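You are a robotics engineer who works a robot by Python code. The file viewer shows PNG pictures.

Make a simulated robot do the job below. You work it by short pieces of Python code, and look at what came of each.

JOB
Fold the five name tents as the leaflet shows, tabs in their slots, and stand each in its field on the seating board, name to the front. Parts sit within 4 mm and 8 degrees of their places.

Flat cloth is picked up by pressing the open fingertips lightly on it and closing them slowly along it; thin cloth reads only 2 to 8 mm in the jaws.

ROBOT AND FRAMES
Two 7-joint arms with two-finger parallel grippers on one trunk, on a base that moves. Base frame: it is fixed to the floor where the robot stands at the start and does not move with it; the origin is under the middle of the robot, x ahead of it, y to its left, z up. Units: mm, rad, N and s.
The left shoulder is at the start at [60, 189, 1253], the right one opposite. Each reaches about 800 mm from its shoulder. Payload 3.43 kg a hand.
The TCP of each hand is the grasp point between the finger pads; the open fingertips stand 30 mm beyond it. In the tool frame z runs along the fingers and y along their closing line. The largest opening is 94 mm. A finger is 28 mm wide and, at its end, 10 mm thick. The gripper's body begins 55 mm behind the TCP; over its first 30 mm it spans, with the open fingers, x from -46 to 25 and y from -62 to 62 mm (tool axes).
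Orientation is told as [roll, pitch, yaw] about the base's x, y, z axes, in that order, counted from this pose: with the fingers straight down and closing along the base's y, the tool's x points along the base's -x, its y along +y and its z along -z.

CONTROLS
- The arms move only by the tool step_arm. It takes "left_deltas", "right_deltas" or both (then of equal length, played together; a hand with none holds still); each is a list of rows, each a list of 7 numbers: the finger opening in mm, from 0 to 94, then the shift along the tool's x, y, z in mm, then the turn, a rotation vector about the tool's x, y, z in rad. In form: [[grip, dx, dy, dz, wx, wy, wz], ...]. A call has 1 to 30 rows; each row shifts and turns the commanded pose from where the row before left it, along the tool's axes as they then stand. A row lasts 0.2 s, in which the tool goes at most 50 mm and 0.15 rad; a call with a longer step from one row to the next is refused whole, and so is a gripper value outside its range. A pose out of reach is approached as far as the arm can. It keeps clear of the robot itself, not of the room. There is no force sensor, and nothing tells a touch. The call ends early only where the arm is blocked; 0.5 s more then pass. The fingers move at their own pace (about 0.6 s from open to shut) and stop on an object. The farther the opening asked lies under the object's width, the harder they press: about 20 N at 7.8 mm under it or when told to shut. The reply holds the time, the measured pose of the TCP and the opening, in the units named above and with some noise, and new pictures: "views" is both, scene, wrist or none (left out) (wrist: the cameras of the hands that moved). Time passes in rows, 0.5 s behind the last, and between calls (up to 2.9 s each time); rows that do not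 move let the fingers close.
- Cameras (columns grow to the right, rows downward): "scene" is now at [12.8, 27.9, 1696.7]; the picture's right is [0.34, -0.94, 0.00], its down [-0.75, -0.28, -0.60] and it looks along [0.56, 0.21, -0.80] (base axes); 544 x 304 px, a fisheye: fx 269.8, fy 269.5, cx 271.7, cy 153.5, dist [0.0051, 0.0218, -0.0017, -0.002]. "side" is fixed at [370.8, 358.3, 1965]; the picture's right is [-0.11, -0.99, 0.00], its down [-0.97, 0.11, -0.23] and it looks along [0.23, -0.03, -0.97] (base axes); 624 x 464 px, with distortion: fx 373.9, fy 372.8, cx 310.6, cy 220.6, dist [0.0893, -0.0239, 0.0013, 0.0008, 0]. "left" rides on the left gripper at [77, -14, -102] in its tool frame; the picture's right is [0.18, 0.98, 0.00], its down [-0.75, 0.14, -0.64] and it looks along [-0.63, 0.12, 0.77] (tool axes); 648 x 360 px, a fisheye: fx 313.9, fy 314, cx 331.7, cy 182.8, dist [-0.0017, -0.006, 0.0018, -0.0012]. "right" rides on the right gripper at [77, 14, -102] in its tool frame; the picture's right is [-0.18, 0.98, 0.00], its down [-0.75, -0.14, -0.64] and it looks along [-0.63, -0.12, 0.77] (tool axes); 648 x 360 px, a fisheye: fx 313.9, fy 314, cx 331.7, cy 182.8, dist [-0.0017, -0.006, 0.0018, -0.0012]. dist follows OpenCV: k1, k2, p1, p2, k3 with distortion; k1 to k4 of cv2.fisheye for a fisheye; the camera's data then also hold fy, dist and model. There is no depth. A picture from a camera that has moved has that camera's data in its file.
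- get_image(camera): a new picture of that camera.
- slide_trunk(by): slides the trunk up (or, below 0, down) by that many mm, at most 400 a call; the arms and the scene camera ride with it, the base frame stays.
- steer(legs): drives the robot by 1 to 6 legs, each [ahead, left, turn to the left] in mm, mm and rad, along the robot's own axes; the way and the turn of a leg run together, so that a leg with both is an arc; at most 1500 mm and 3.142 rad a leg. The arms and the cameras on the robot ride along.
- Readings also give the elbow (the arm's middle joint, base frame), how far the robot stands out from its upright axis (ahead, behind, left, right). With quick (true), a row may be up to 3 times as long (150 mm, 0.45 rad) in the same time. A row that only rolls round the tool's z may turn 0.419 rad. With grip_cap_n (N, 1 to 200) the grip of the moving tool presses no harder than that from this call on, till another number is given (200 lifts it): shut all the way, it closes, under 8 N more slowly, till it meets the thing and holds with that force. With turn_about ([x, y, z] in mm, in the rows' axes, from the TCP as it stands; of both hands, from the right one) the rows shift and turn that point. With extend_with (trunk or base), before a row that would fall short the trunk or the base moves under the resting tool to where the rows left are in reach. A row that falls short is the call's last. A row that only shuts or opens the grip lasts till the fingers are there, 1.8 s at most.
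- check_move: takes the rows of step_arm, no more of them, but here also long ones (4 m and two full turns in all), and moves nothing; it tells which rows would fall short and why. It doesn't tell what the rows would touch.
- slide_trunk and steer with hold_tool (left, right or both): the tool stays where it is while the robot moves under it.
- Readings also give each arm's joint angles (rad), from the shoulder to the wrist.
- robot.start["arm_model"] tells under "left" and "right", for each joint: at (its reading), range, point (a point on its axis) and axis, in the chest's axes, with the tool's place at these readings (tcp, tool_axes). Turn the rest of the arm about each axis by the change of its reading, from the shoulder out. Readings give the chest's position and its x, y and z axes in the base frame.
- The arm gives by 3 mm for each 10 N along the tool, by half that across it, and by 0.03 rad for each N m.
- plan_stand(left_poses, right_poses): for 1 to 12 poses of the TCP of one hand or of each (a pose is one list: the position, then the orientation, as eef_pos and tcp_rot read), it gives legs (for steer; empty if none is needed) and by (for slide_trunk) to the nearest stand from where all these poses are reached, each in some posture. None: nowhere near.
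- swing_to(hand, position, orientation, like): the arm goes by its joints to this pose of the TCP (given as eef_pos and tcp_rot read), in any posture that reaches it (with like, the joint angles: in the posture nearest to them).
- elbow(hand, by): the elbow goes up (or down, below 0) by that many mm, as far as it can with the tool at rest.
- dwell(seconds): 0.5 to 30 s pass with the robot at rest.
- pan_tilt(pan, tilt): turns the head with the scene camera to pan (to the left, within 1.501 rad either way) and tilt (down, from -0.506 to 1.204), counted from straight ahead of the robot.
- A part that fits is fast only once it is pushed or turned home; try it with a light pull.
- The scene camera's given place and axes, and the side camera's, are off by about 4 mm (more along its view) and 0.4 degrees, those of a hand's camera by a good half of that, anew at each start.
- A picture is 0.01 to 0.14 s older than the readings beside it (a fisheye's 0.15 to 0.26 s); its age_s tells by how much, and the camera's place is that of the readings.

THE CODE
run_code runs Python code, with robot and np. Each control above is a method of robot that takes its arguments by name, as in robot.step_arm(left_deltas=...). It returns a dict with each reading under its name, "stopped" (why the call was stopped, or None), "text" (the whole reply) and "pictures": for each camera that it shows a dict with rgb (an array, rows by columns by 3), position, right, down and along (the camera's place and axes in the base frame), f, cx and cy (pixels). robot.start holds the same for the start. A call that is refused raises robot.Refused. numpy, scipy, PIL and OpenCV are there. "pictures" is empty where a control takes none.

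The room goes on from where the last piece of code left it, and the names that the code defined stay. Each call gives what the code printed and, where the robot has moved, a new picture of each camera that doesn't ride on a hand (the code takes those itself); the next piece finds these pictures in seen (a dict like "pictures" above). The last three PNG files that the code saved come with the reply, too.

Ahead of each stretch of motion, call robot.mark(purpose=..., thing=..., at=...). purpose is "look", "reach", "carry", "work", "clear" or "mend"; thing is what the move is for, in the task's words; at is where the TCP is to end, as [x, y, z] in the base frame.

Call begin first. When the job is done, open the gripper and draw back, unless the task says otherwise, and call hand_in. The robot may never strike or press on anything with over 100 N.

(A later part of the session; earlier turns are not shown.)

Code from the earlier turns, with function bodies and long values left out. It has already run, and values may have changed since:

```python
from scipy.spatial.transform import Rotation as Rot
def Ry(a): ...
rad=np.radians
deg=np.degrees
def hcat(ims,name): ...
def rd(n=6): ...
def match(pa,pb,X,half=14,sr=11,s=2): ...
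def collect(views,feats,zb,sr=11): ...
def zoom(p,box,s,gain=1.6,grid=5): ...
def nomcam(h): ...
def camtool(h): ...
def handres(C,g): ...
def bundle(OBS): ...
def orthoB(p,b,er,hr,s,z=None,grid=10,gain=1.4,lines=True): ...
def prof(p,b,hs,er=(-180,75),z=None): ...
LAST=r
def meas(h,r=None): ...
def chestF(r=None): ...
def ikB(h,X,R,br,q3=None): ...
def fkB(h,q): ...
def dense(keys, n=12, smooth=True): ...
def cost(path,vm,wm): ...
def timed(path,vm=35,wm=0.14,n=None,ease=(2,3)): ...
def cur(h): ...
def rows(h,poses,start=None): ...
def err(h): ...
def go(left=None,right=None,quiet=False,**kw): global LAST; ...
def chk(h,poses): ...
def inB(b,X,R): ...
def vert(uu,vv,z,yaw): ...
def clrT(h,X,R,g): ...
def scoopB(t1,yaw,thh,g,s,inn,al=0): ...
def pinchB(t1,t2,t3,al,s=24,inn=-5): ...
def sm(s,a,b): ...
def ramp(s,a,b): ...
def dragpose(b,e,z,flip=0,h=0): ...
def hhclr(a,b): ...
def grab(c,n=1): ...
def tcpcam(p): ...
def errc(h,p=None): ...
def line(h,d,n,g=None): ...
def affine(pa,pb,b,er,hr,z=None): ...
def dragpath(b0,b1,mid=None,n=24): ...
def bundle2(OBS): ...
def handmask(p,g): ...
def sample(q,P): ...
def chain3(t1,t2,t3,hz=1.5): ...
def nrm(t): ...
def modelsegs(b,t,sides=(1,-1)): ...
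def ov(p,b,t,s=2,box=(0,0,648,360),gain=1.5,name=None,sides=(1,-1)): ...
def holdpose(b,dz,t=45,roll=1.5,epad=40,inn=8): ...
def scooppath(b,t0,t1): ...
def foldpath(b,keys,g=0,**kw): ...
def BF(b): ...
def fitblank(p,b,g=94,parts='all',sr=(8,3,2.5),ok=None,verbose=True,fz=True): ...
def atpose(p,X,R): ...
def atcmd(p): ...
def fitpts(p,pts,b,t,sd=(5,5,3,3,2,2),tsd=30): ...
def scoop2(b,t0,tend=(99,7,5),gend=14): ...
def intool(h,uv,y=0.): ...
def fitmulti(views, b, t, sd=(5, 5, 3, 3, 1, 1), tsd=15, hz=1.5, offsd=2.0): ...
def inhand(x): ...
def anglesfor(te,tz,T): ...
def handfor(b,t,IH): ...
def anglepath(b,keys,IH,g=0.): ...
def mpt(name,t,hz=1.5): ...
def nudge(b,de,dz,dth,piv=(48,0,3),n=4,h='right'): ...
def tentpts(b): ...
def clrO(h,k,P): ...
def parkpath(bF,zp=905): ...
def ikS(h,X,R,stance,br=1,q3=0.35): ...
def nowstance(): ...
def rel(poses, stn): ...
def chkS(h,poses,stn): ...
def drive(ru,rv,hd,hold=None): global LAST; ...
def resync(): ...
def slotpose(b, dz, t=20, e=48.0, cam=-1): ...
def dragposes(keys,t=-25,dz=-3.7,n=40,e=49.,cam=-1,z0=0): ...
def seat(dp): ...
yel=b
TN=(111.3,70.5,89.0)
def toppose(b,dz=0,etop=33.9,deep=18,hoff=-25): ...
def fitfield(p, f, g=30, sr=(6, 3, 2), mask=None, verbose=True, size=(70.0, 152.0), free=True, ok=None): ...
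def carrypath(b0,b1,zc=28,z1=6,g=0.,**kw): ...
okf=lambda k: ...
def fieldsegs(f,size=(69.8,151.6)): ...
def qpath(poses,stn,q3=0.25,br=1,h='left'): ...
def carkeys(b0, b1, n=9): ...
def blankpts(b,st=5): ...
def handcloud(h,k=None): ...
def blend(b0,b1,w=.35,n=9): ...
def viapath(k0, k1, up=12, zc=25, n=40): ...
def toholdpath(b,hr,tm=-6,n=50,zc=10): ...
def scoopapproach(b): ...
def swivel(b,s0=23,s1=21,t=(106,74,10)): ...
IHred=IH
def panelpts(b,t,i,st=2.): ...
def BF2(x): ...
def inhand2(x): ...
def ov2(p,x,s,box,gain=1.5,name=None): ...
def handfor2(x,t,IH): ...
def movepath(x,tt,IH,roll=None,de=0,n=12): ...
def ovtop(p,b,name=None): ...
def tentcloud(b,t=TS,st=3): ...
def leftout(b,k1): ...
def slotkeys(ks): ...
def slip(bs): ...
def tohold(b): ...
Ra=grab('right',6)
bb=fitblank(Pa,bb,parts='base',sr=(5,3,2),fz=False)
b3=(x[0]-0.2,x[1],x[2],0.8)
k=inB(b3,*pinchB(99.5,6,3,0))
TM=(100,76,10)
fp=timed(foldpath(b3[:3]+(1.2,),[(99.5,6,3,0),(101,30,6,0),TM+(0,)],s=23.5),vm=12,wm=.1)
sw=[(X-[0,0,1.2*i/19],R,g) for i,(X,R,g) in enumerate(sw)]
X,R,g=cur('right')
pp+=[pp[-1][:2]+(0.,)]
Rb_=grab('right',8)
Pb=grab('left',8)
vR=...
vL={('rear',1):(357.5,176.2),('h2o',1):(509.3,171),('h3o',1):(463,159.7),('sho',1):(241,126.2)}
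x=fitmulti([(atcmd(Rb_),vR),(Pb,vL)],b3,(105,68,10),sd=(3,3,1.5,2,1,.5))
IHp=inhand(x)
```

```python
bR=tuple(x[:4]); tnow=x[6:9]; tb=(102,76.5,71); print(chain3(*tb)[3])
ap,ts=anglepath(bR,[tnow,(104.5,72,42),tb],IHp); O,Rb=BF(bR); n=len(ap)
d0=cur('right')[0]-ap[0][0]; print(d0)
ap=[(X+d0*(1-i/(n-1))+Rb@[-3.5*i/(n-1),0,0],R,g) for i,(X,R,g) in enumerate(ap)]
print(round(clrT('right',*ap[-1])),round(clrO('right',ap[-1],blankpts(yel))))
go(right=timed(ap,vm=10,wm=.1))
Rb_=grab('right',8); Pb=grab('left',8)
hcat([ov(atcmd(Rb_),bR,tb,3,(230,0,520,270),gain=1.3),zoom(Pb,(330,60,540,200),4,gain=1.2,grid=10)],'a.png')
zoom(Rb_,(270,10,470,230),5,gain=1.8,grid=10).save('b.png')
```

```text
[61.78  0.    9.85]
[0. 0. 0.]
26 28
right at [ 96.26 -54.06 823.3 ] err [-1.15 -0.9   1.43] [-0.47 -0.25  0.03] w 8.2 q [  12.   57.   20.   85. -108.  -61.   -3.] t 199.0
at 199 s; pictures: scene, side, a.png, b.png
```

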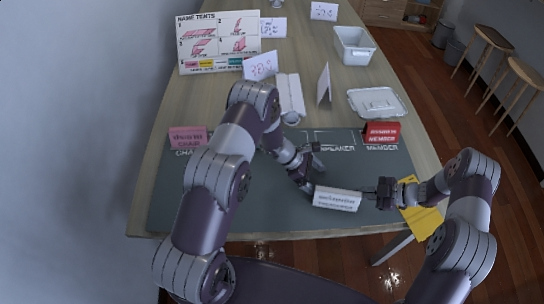

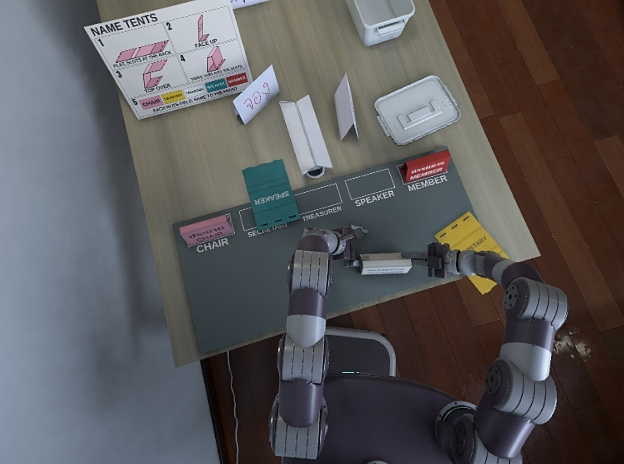

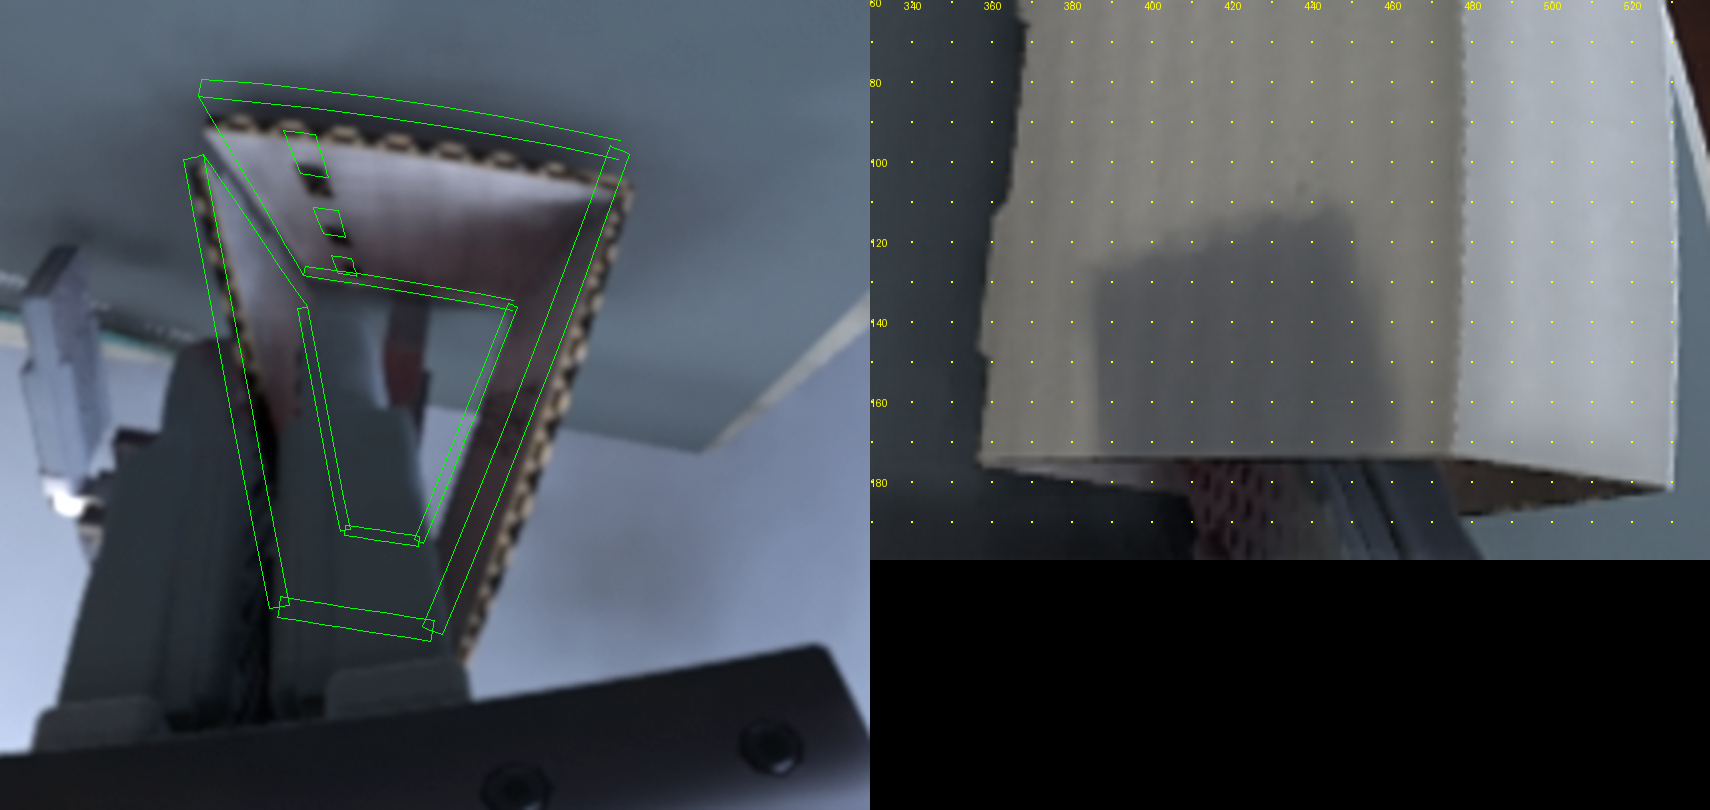

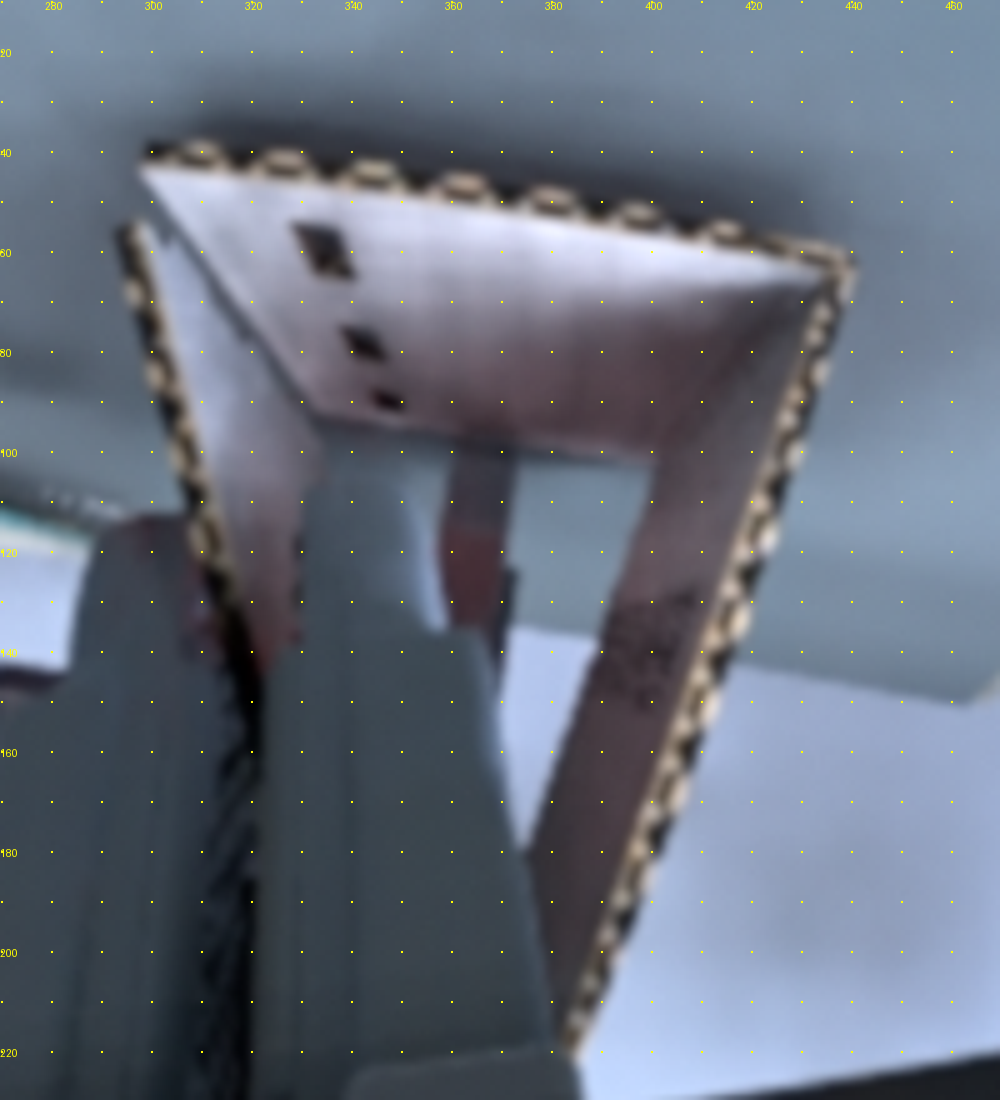

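```python
vR={('rear',-1):(297.5,43.8),('rear',1):(332.5,92.5),('h1',-1):(433.5,64.5),('h1',1):(400.5,102),('slot',-47.7):(334,59.8),('slot',0):(342.5,78),('slot',47.7):(347.3,89.7),('sh',-1):(298.5,53.5),('sho',-1):(292,55)}
vL={('sho',1):(356.5,174),('h3o',1):(475,173.7),('h2o',1):(530.5,181.7)}
x=fitmulti([(atcmd(Rb_),vR),(Pb,vL)],bR,tb,sd=(5,5,4,4,4,1))
IH2=inhand2(x)
ov2(atcmd(Rb_),x,4.5,(270,10,470,240),name='a.png',gain=2)
```

```text
b [ 78.54  32.77 -14.49   1.15] roll,pitch [-2.24 -0.39] t [100.44  95.77  49.37] off [ 0.4  -2.41 -0.16 -0.11 -1.05 -0.13]
[-0.  -0.1  0.9 -1.1  0.5 -1.4 -0.1  0.5  0.3  0.5 -0.8  0.2 -0.7 -0.2 -0.2 -0.1 -0.   0.8  0.2 -1.2 -0.1 -0.2 -2.1 -0.3  0.5  0.4 -3.4 -0.4  1.1  0.2]
s,inn,n [12.9  -9.09 -0.31] tilt [2.41 6.38 0.09] tab [63.32  0.    5.38] T 245.58243473897076
at 199 s; pictures: a.png
```

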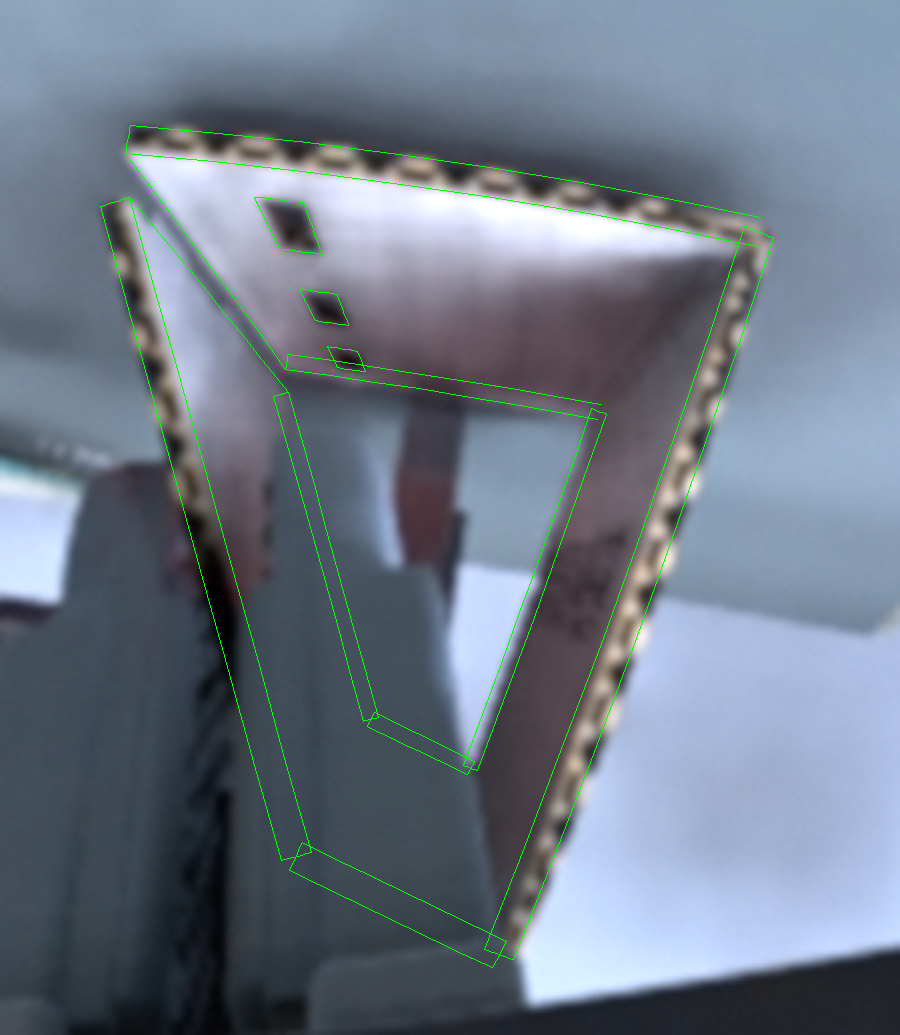

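```python
O,Rb=BF(x[:4]); X,R,g=cur('right')
X1=X+[0,0,-4.5]; R2=Rb@Ry(rad(-2.5))@Rb.T@R; X2=X1+Rb@[0,-8,-1]
pp=[(X+[0,0,-2.2],R,0.),(X1,R,0.),(X1,R,8.5)]+timed(dense([(X1,R,8.5),(X2,R2,8.5)]),vm=3,ease=(0,1))+[(X2,R2,0.)]
robot.mark(purpose='mend',thing='free the third crease of the TREASURER tent',at=[float(v) for v in X2])
go(right=pp)
Rb_=grab('right',8); Pb=grab('left',8)
hcat([zoom(Rb_,(270,10,470,230),4.5,gain=1.8,grid=10),zoom(Pb,(330,60,560,200),3.6,gain=1.2,grid=10)],'a.png')
```

```text
right at [ 94.58 -61.07 817.1 ] err [-0.83 -0.16  0.73] [ 0.15 -0.1   0.2 ] w 2.0 q [  14.   58.   20.   84. -107.  -62.   -6.] t 201.4
at 201 s; pictures: scene, side, a.png
```

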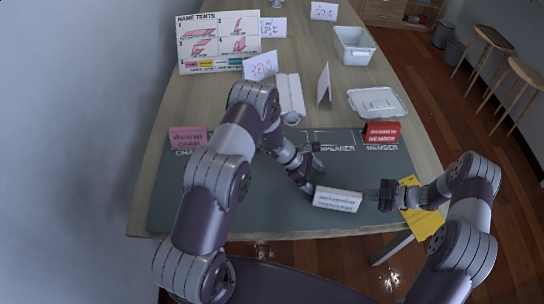

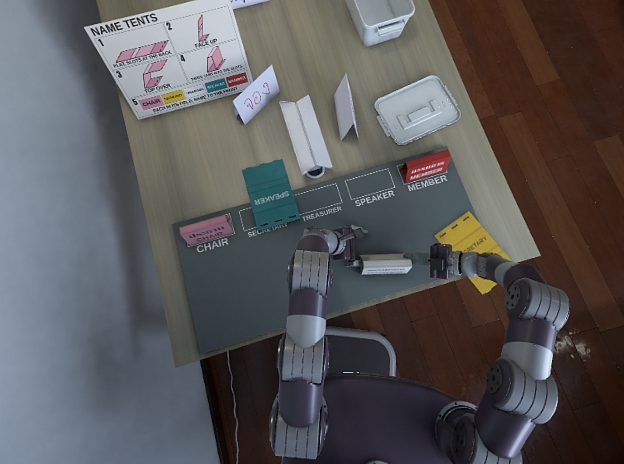

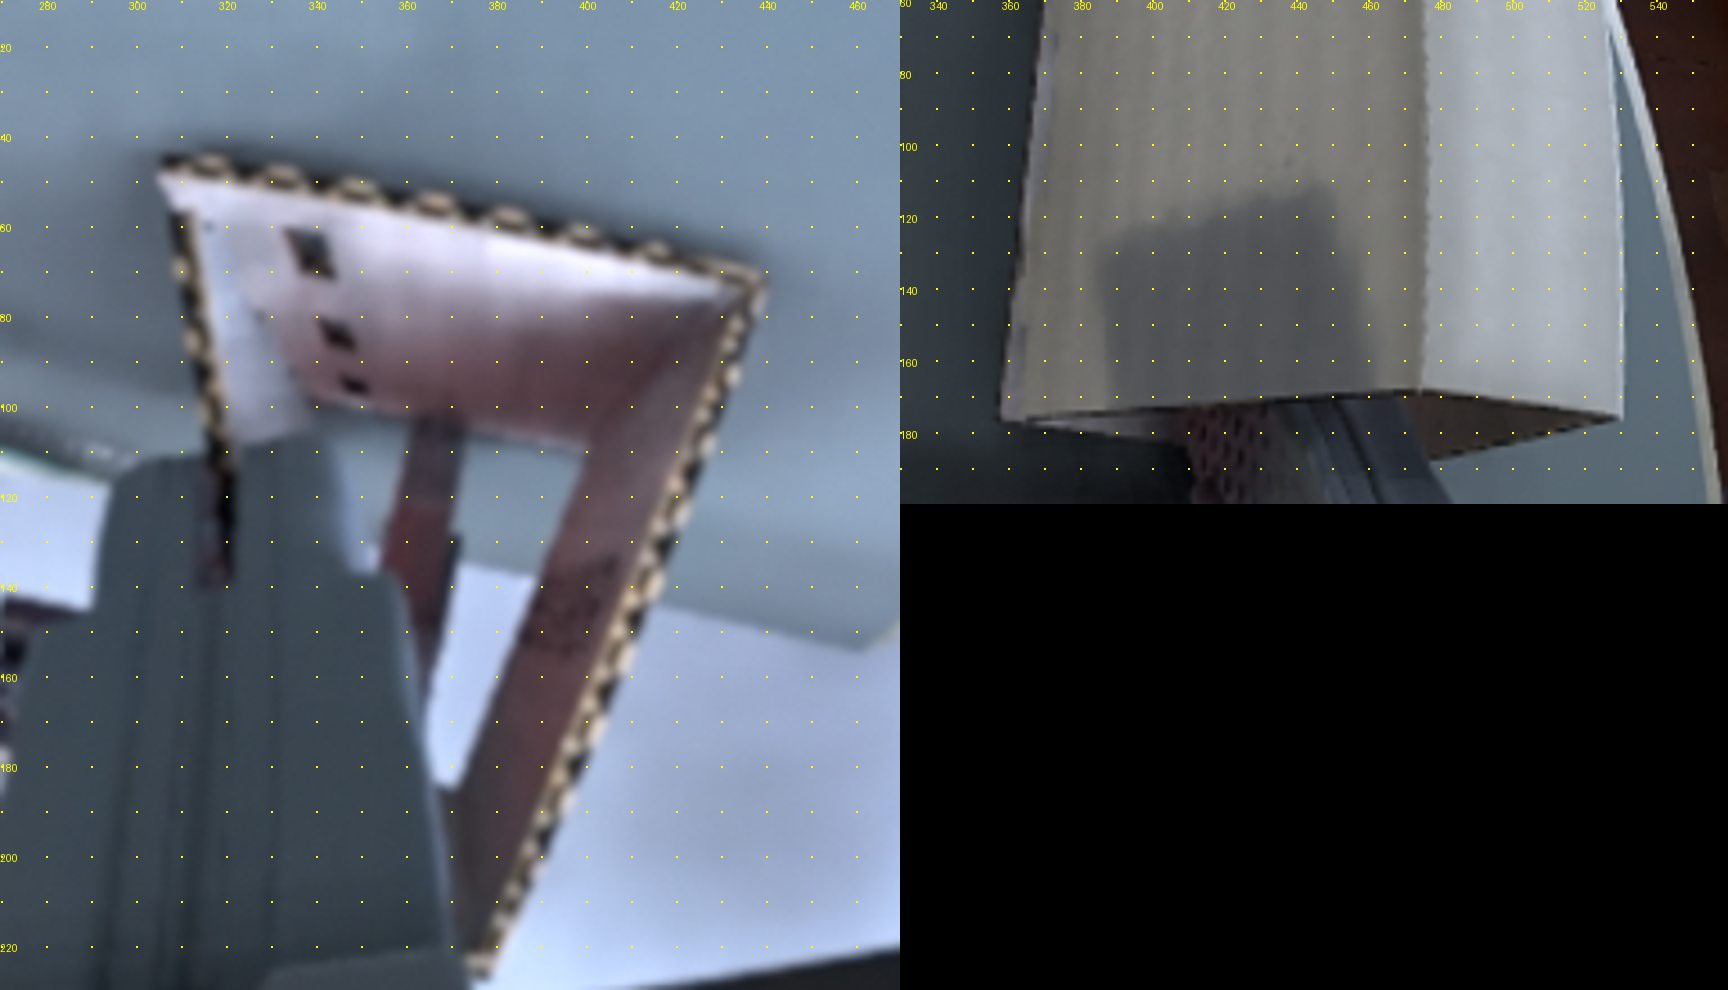

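```python
vR={('rear',-1):(304.5,48.5),('h1',-1):(433,74),('h1',1):(399.5,110.5),('slot',-47.7):(338.3,65.7),('slot',0):(344.5,84),('slot',47.7):(348.3,95.2),('sh',-1):(313.5,55.5),('sho',-1):(307.5,57),('h2',1):(371,184.5)}
vL={('rear',1):(357.8,176.4),('sho',1):(364,174.7),('h3o',1):(474.5,167.3)}
x=fitmulti([(atcmd(Rb_),vR),(Pb,vL)],bR,(100,94,54),sd=(5,5,4,4,4,1))
IH2=inhand2(x)
ov2(atcmd(Rb_),x,4.5,(270,10,470,240),name='a.png',gain=2)
```

```text
b [ 79.36  32.11 -14.7   -1.44] roll,pitch [-0.64  0.07] t [ 99.04 100.06  48.16] off [-1.   -1.91  1.24  0.29 -0.12  0.05]
[-0.2 -0.6  0.4 -0.1  0.3  0.6 -0.1  0.3 -0.3 -0.1 -0.2  0.6  0.2  0.2 -0.3  0.1  0.2 -0.7 -0.5 -1.   0.6  0.6 -0.2  0.1  0.  -1.1 -0.   1.  -0.1  0.1]
s,inn,n [ 13.   -14.84  -1.75] tilt [0.81 1.74 0.2 ] tab [59.32  0.    3.82] T 247.25713797203065
at 201 s; pictures: a.png
```

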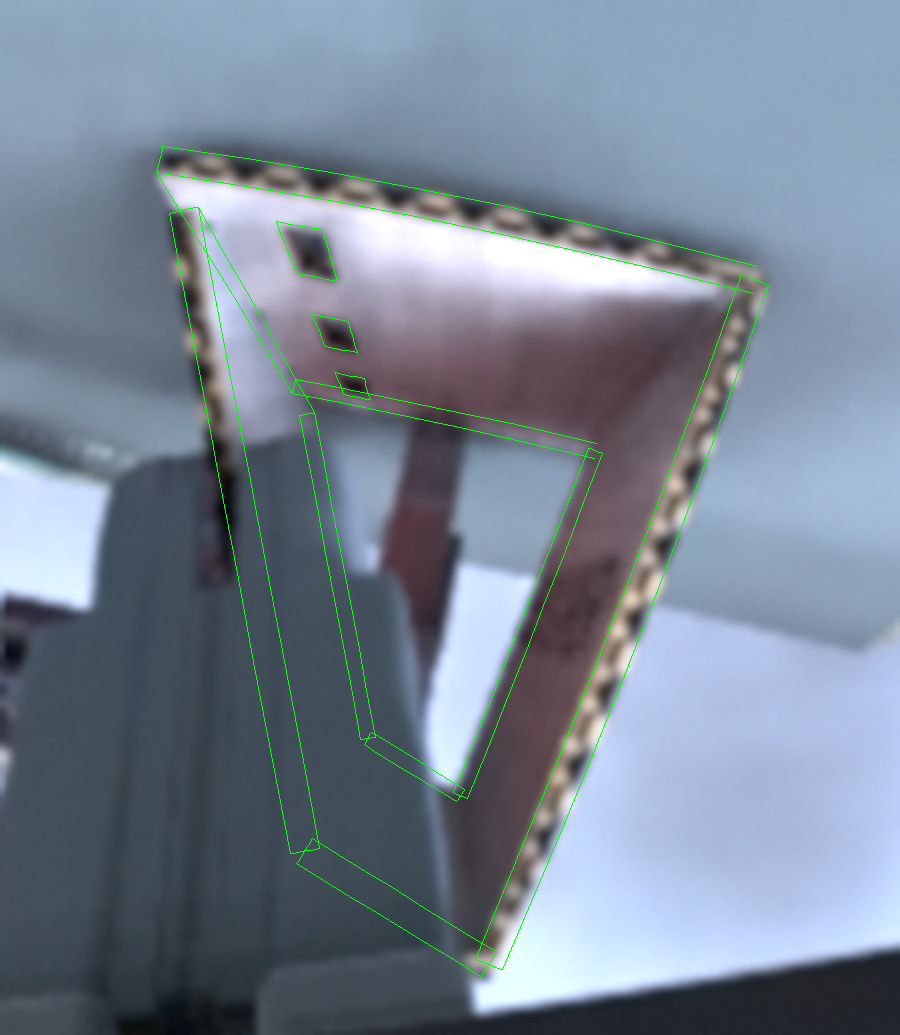

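```python
tt=np.array([100,89,68.5]); print(chain3(*tt)[3])
path=movepath(x,tt,IH2,roll=-1.3,de=-1.2)
robot.mark(purpose='work',thing='bring the tabs of the TREASURER tent to its slots',at=[float(v) for v in path[-1][0]])
go(right=timed(path,vm=2.5,wm=.03,ease=(1,1)))
Rb_=grab('right',8); Pb=grab('left',8)
hcat([zoom(Rb_,(260,10,460,230),4.5,gain=1.8,grid=10),zoom(Pb,(340,0,560,200),3.8,gain=1.3,grid=10)],'a.png')
```

```text
[49.65  0.    3.59]
right at [ 95.04 -61.87 820.1 ] err [ 0.73 -1.28 -0.36] [-0.27 -0.19  0.21] w 2.0 q [  13.   59.   17.   83. -115.  -62.    9.] t 203.0
at 203 s; pictures: scene, side, a.png
```

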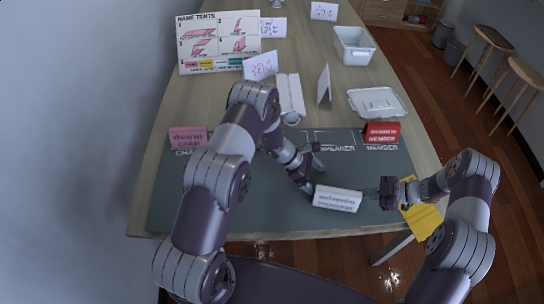

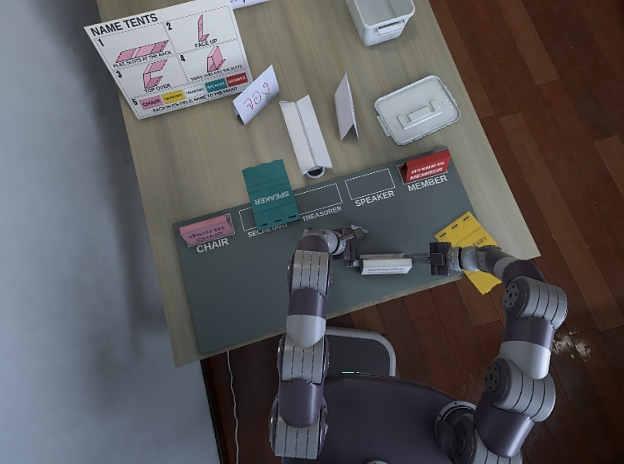

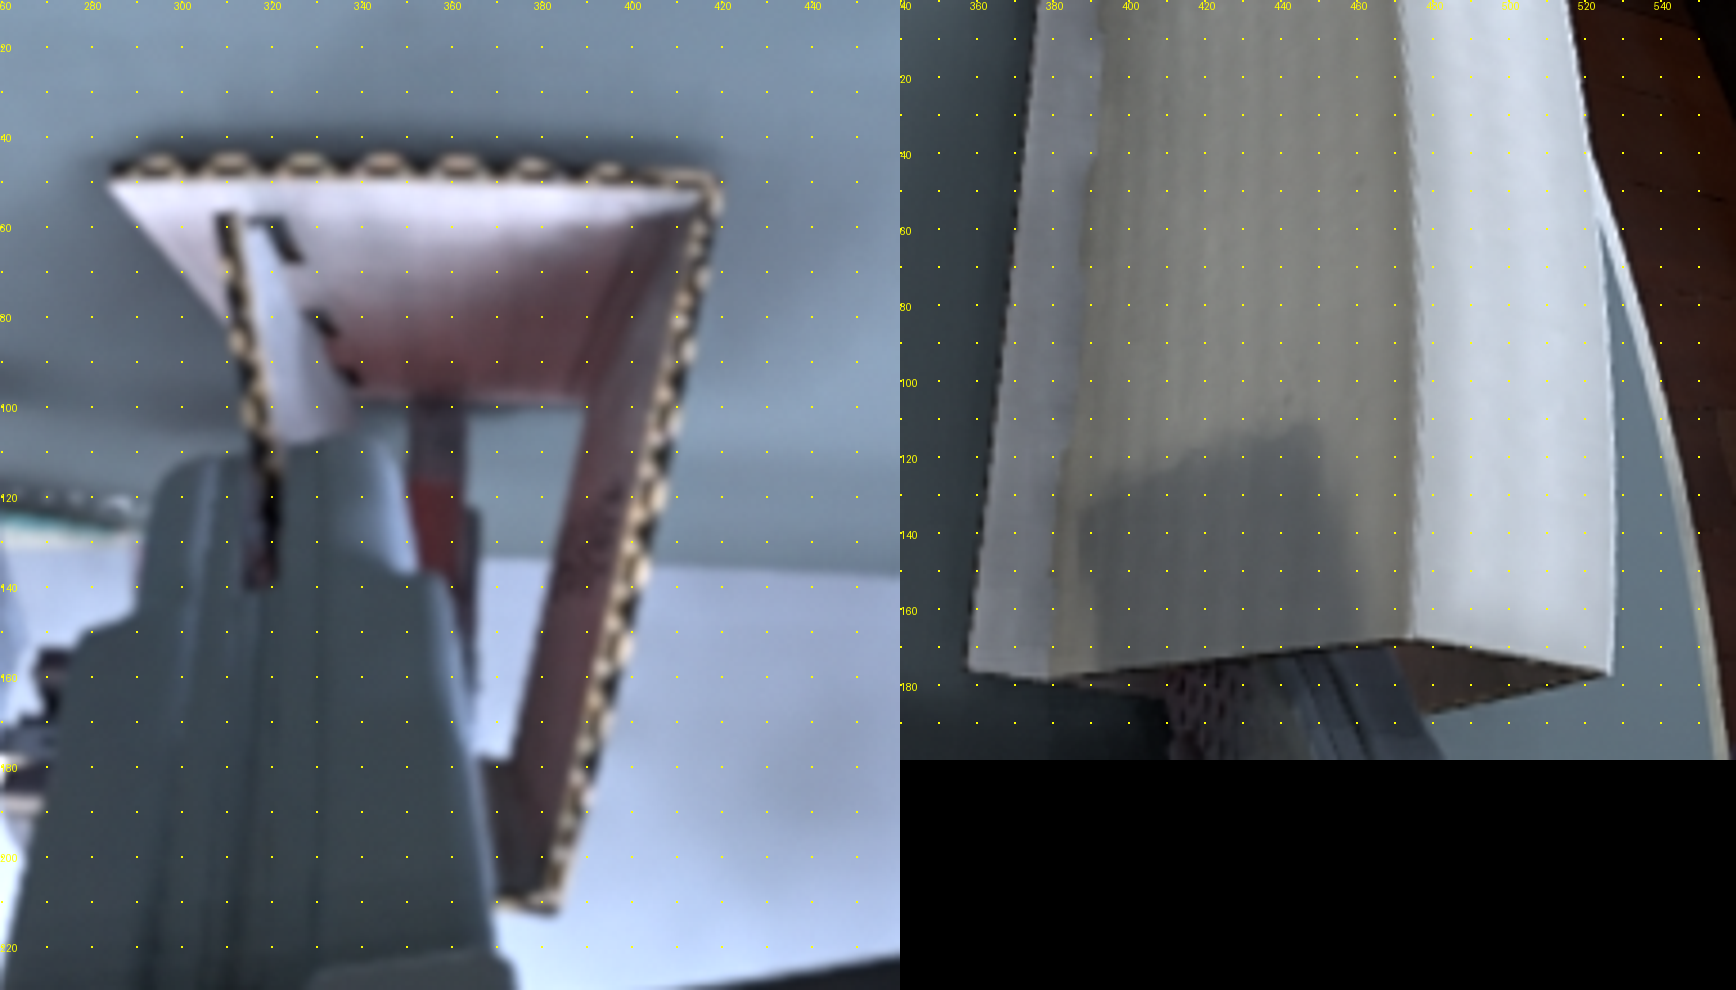

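```python
vR={('rear',-1):(283,51),('h1',-1):(414,53),('h1',1):(389.5,99.3),('slotF',-47.7):(325,63),('slotF',0):(334,81.5),('slotF',47.7):(338.7,93.5),('sh',-1):(313.5,56.3),('sho',-1):(307.3,57.3),('h2',1):(372.8,178),('h2',-1):(380.5,207)}
vL={('rear',1):(357.8,176.2),('sho',1):(379,178.4),('h3o',1):(474.5,167)}
x=fitmulti([(atcmd(Rb_),vR),(Pb,vL)],tuple(x[:4]),tt,sd=(5,5,4,4,4,1))
IH2=inhand2(x)
ov2(atcmd(Rb_),x,4.5,(260,10,460,240),name='a.png',gain=2)
```

```text
b [ 78.13  31.38 -14.9    0.9 ] roll,pitch [-0.82  0.32] t [100.29  88.81  68.75] off [ 0.18 -0.18  0.88  0.08 -0.29  0.  ]
[ 0.1 -0.3  0.5  0.1  0.3  0.9 -0.4  0.6 -0.7  0.3  0.7  0.1 -0.2 -0.3 -0.5  0.3 -0.3 -1.4  0.6 -0.4  0.1 -0.1  0.4  0.2 -0.6  0.  -0.6 -0.2  1.8  0.3 -0.3
 -0. ]
s,inn,n [ 13.62 -13.86  -1.16] tilt [1.01 1.13 0.26] tab [49.6   0.    3.39] T 257.8532854043462
at 203 s; pictures: a.png
```

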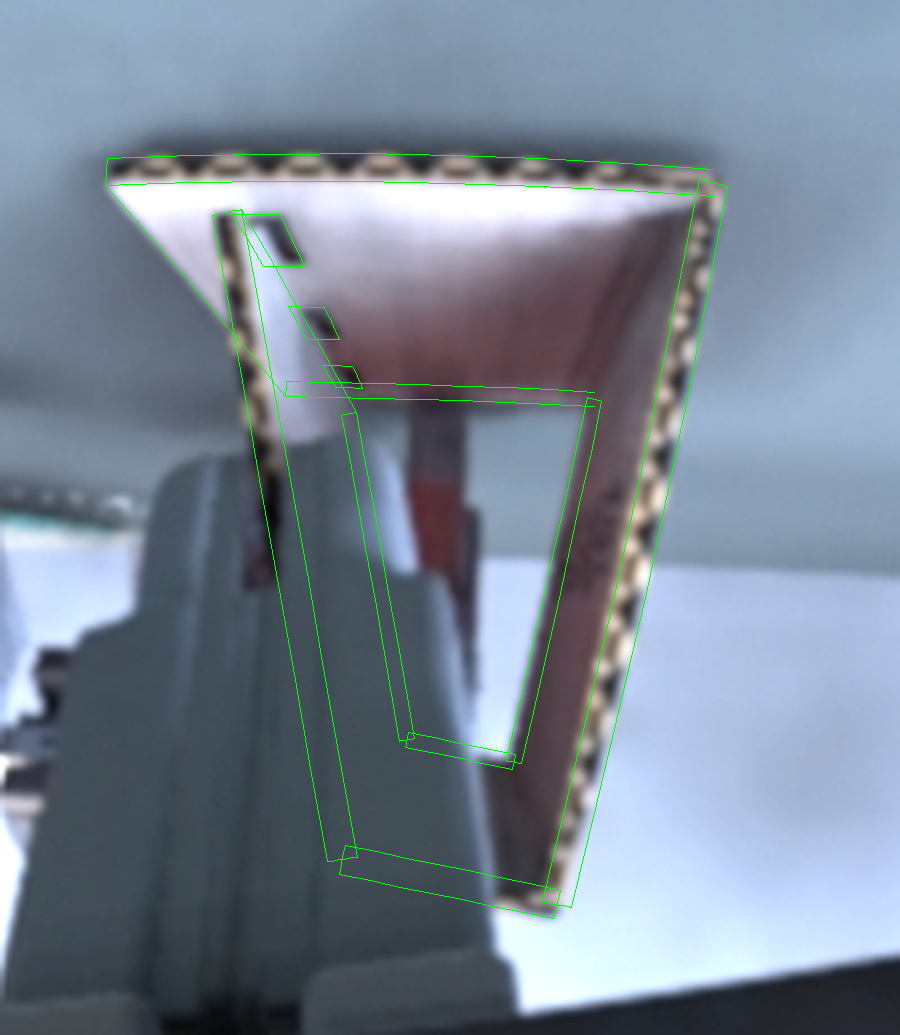

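```python
tt=np.array([102,85,74.2]); print(chain3(*tt)[3])
path=movepath(x,tt,IH2,de=-0.4)
robot.mark(purpose='work',thing='push the tabs of the TREASURER tent into its slots',at=[float(v) for v in handfor2(x,TN,IH2)[0]])
go(right=timed(path,vm=1.5,wm=.03,ease=(0,1)))
Rb_=grab('right',8); Pb=grab('left',8)
hcat([zoom(Rb_,(260,10,460,230),4.5,gain=1.8,grid=10),zoom(Pb,(340,0,560,200),3.8,gain=1.3,grid=10)],'a.png')
```

```text
[47.89  0.    3.02]
right at [ 94.93 -61.95 820.9 ] err [-0.47 -1.07  0.29] [-0.4  -0.17  0.29] w 2.0 q [  12.   61.   16.   82. -117.  -63.   14.] t 204.0
at 204 s; pictures: scene, side, a.png
```

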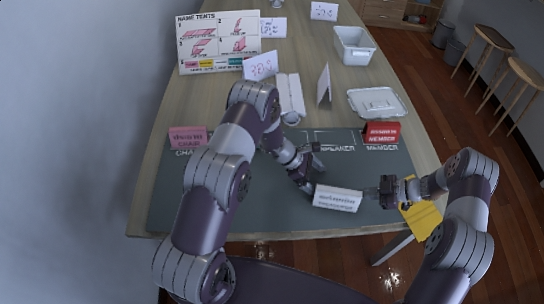

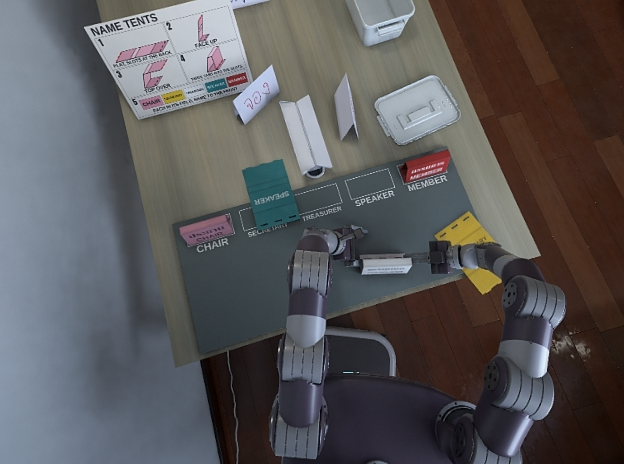

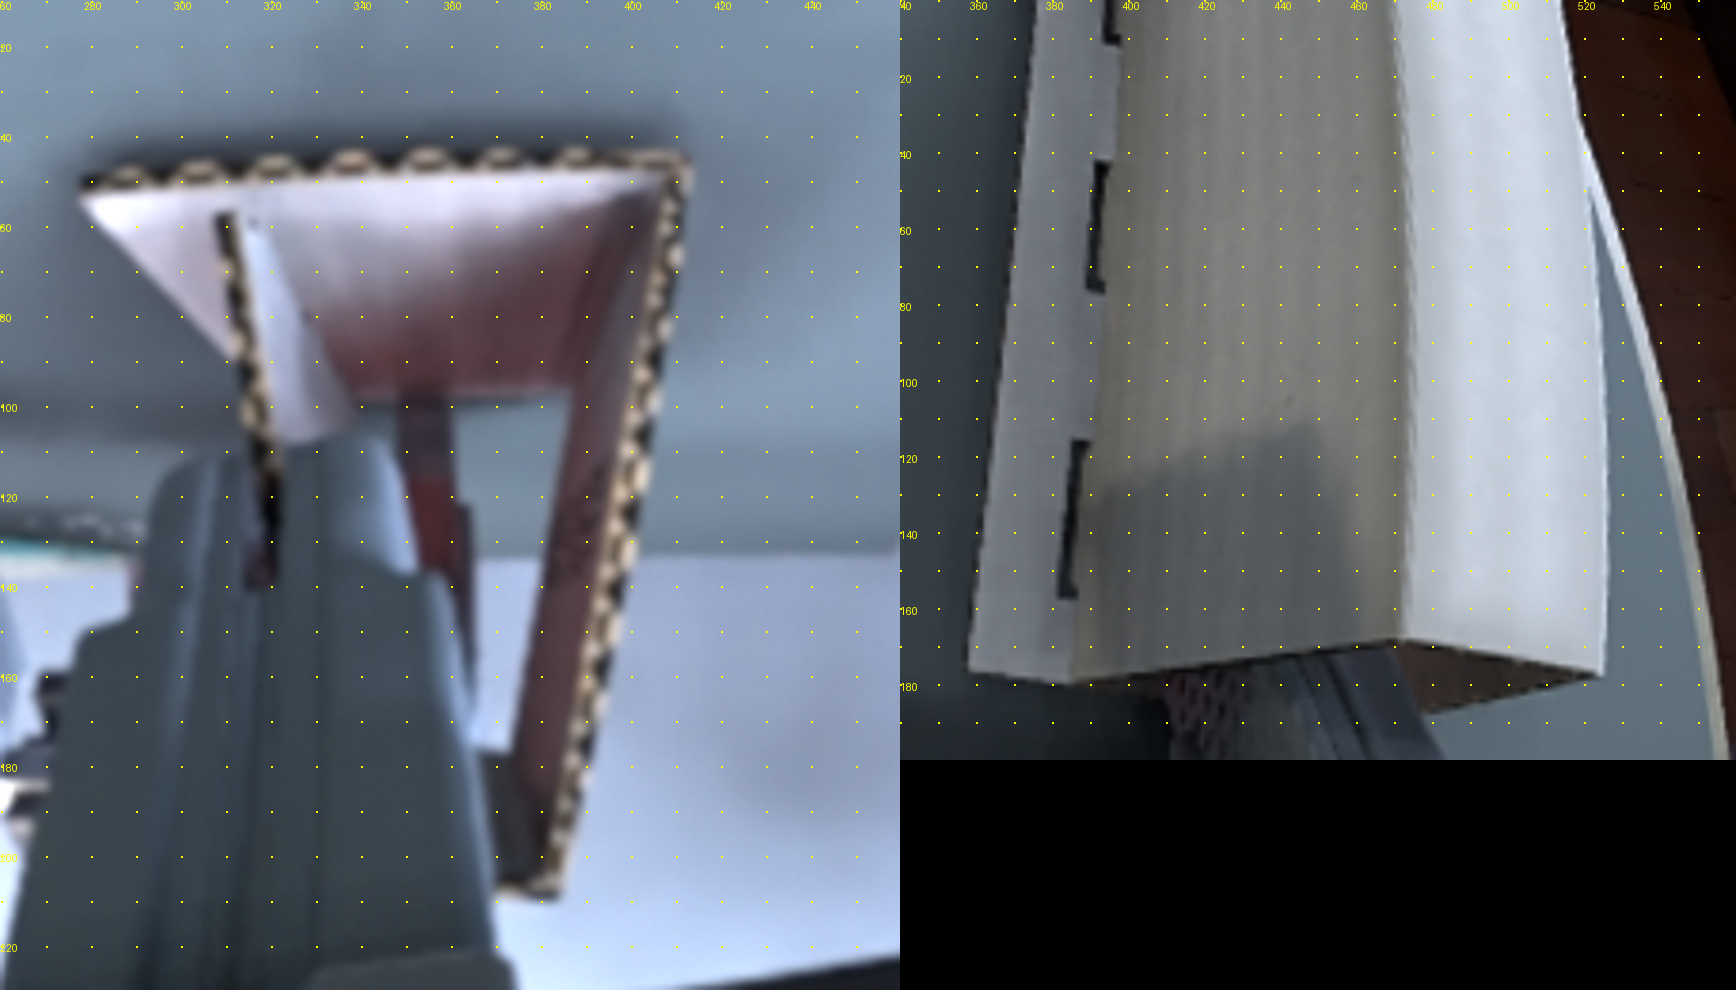

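```python
x3=x.copy(); x3[6:9]=tt
X,R,g=cur('right'); off=X-handfor2(x3,tt,IH2)[0]; TF=(110.5,72.5,86.9); print(chain3(*TF)[3])
path=[(Xp+off,Rp,0.) for Xp,Rp,_ in movepath(x3,TF,IH2,roll=x[4]+1.6,de=1.2)]
O,Rb=BF(x[:4]); print(Rb.T@(path[-1][0]-X), deg(Rot.from_matrix(path[-1][1]@R.T).as_rotvec()@Rb), round(clrT('right',*path[-1])))
go(right=timed(path,vm=2.5,wm=.04,ease=(1,1)))
Rb_=grab('right',8); Pb=grab('left',8); print(errc('right',Rb_))
hcat([zoom(Rb_,(260,10,460,230),4.5,gain=1.8,grid=10),zoom(Pb,(340,0,560,200),3.8,gain=1.3,grid=10)],'a.png')
```

```text
[48.12  0.    0.63]
[ 9.89 -0.03 -5.73] [ 0.    8.7  -0.12] 23
right at [104.52 -64.51 817.2 ] err [-0.43 -1.07  2.32] [ 0.44 -0.88  0.43] w 2.2 q [  12.   66.   12.   75. -123.  -68.   28.] t 205.5
(array([-0.98, -0.36,  2.21]), array([ 0.41, -0.93,  0.42]), array([0., 0., 0.]))
at 205 s; pictures: scene, side, a.png
```

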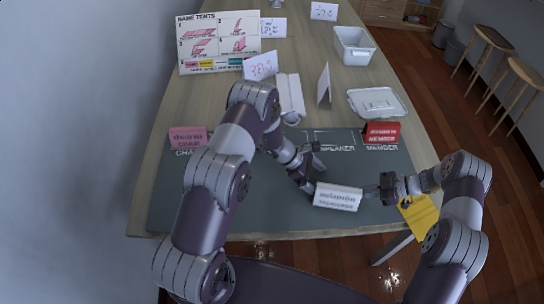

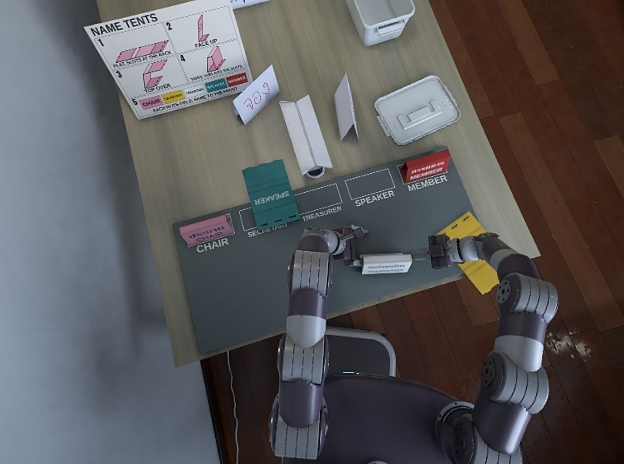

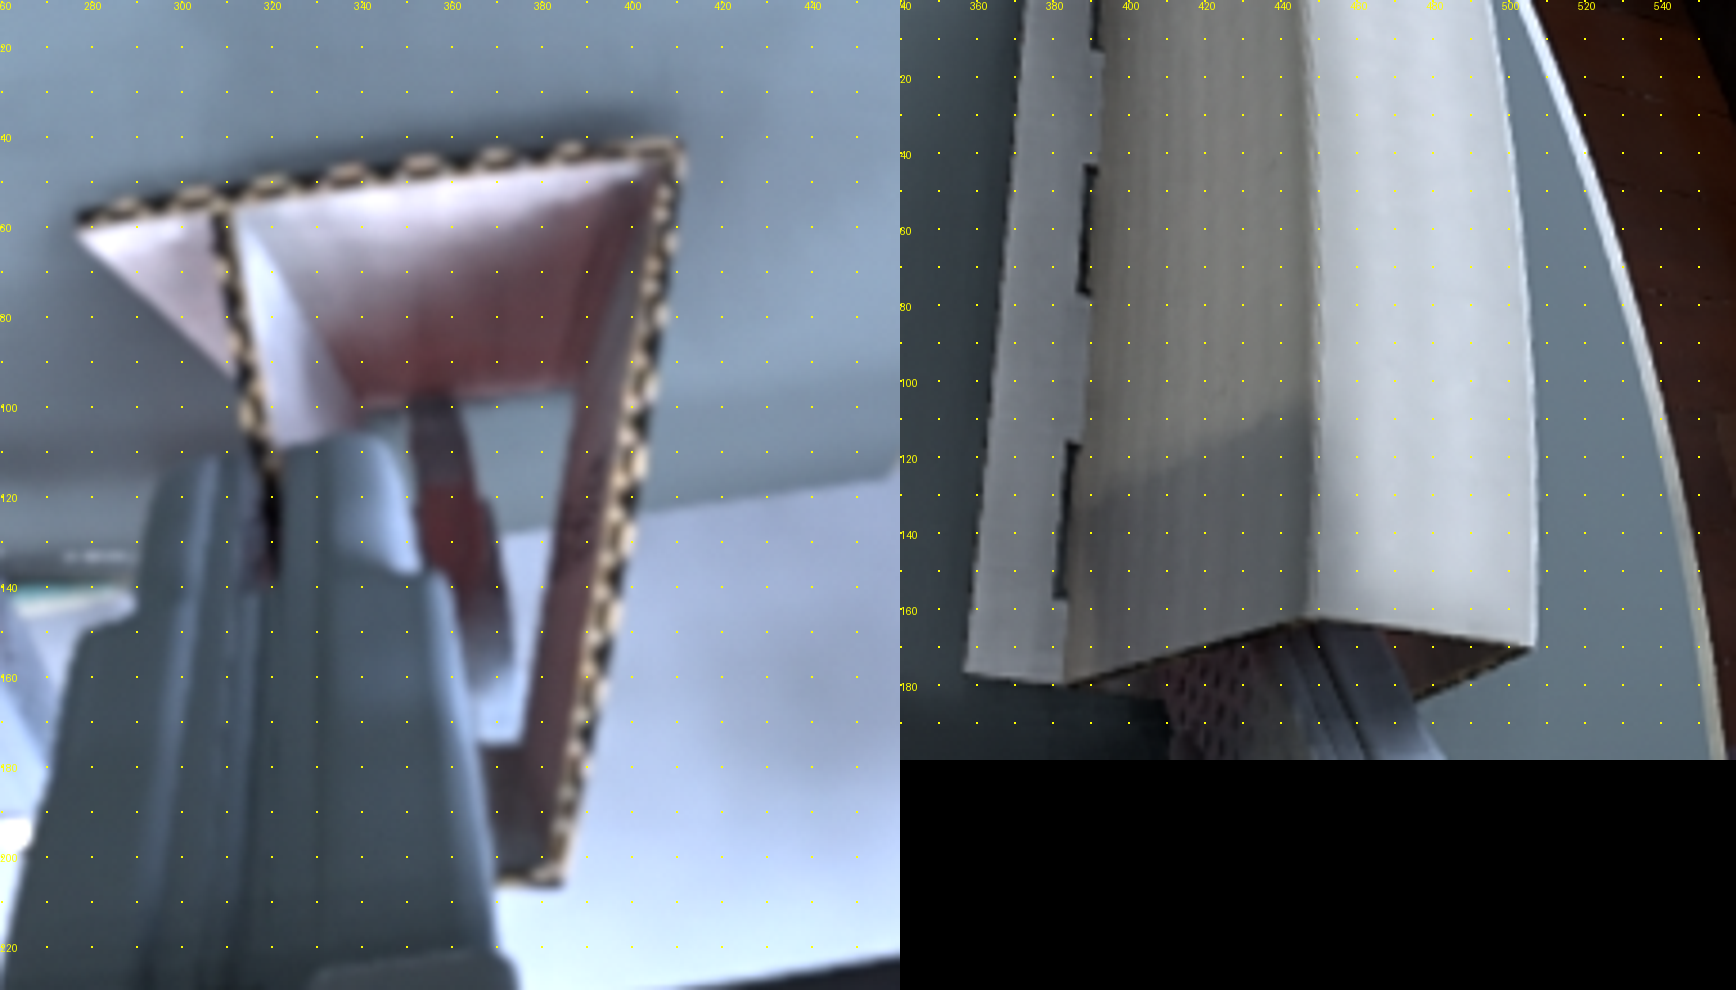

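```python
robot.mark(purpose='work',thing='light pull on the tabs of the TREASURER tent',at=[float(v) for v in cur('right')[0]+[0,0,7]])
go(right=line('right',[0,0,7],3))
Rc=grab('right',8); Pc=grab('left',8); print(errc('right',Rc))
hcat([zoom(Rb_,(250,10,450,130),4,gain=2,grid=10),zoom(Rc,(250,10,450,130),4,gain=2,grid=10)],'a.png')
hcat([zoom(Pb,(350,0,520,200),4,gain=1.3,grid=10),zoom(Pc,(350,0,520,200),4,gain=1.3,grid=10)],'b.png')
```

```text
right at [103.84 -63.78 820.8 ] err [-1.11 -0.33 -1.08] [-0.94 -0.29  0.32] w 2.2 q [  11.   64.   12.   77. -123.  -67.   28.] t 206.4
(array([-1.02,  0.9 , -0.17]), array([-0.92, -0.31,  0.2 ]), array([0., 0., 0.]))
at 206 s; pictures: scene, side, a.png, b.png
```

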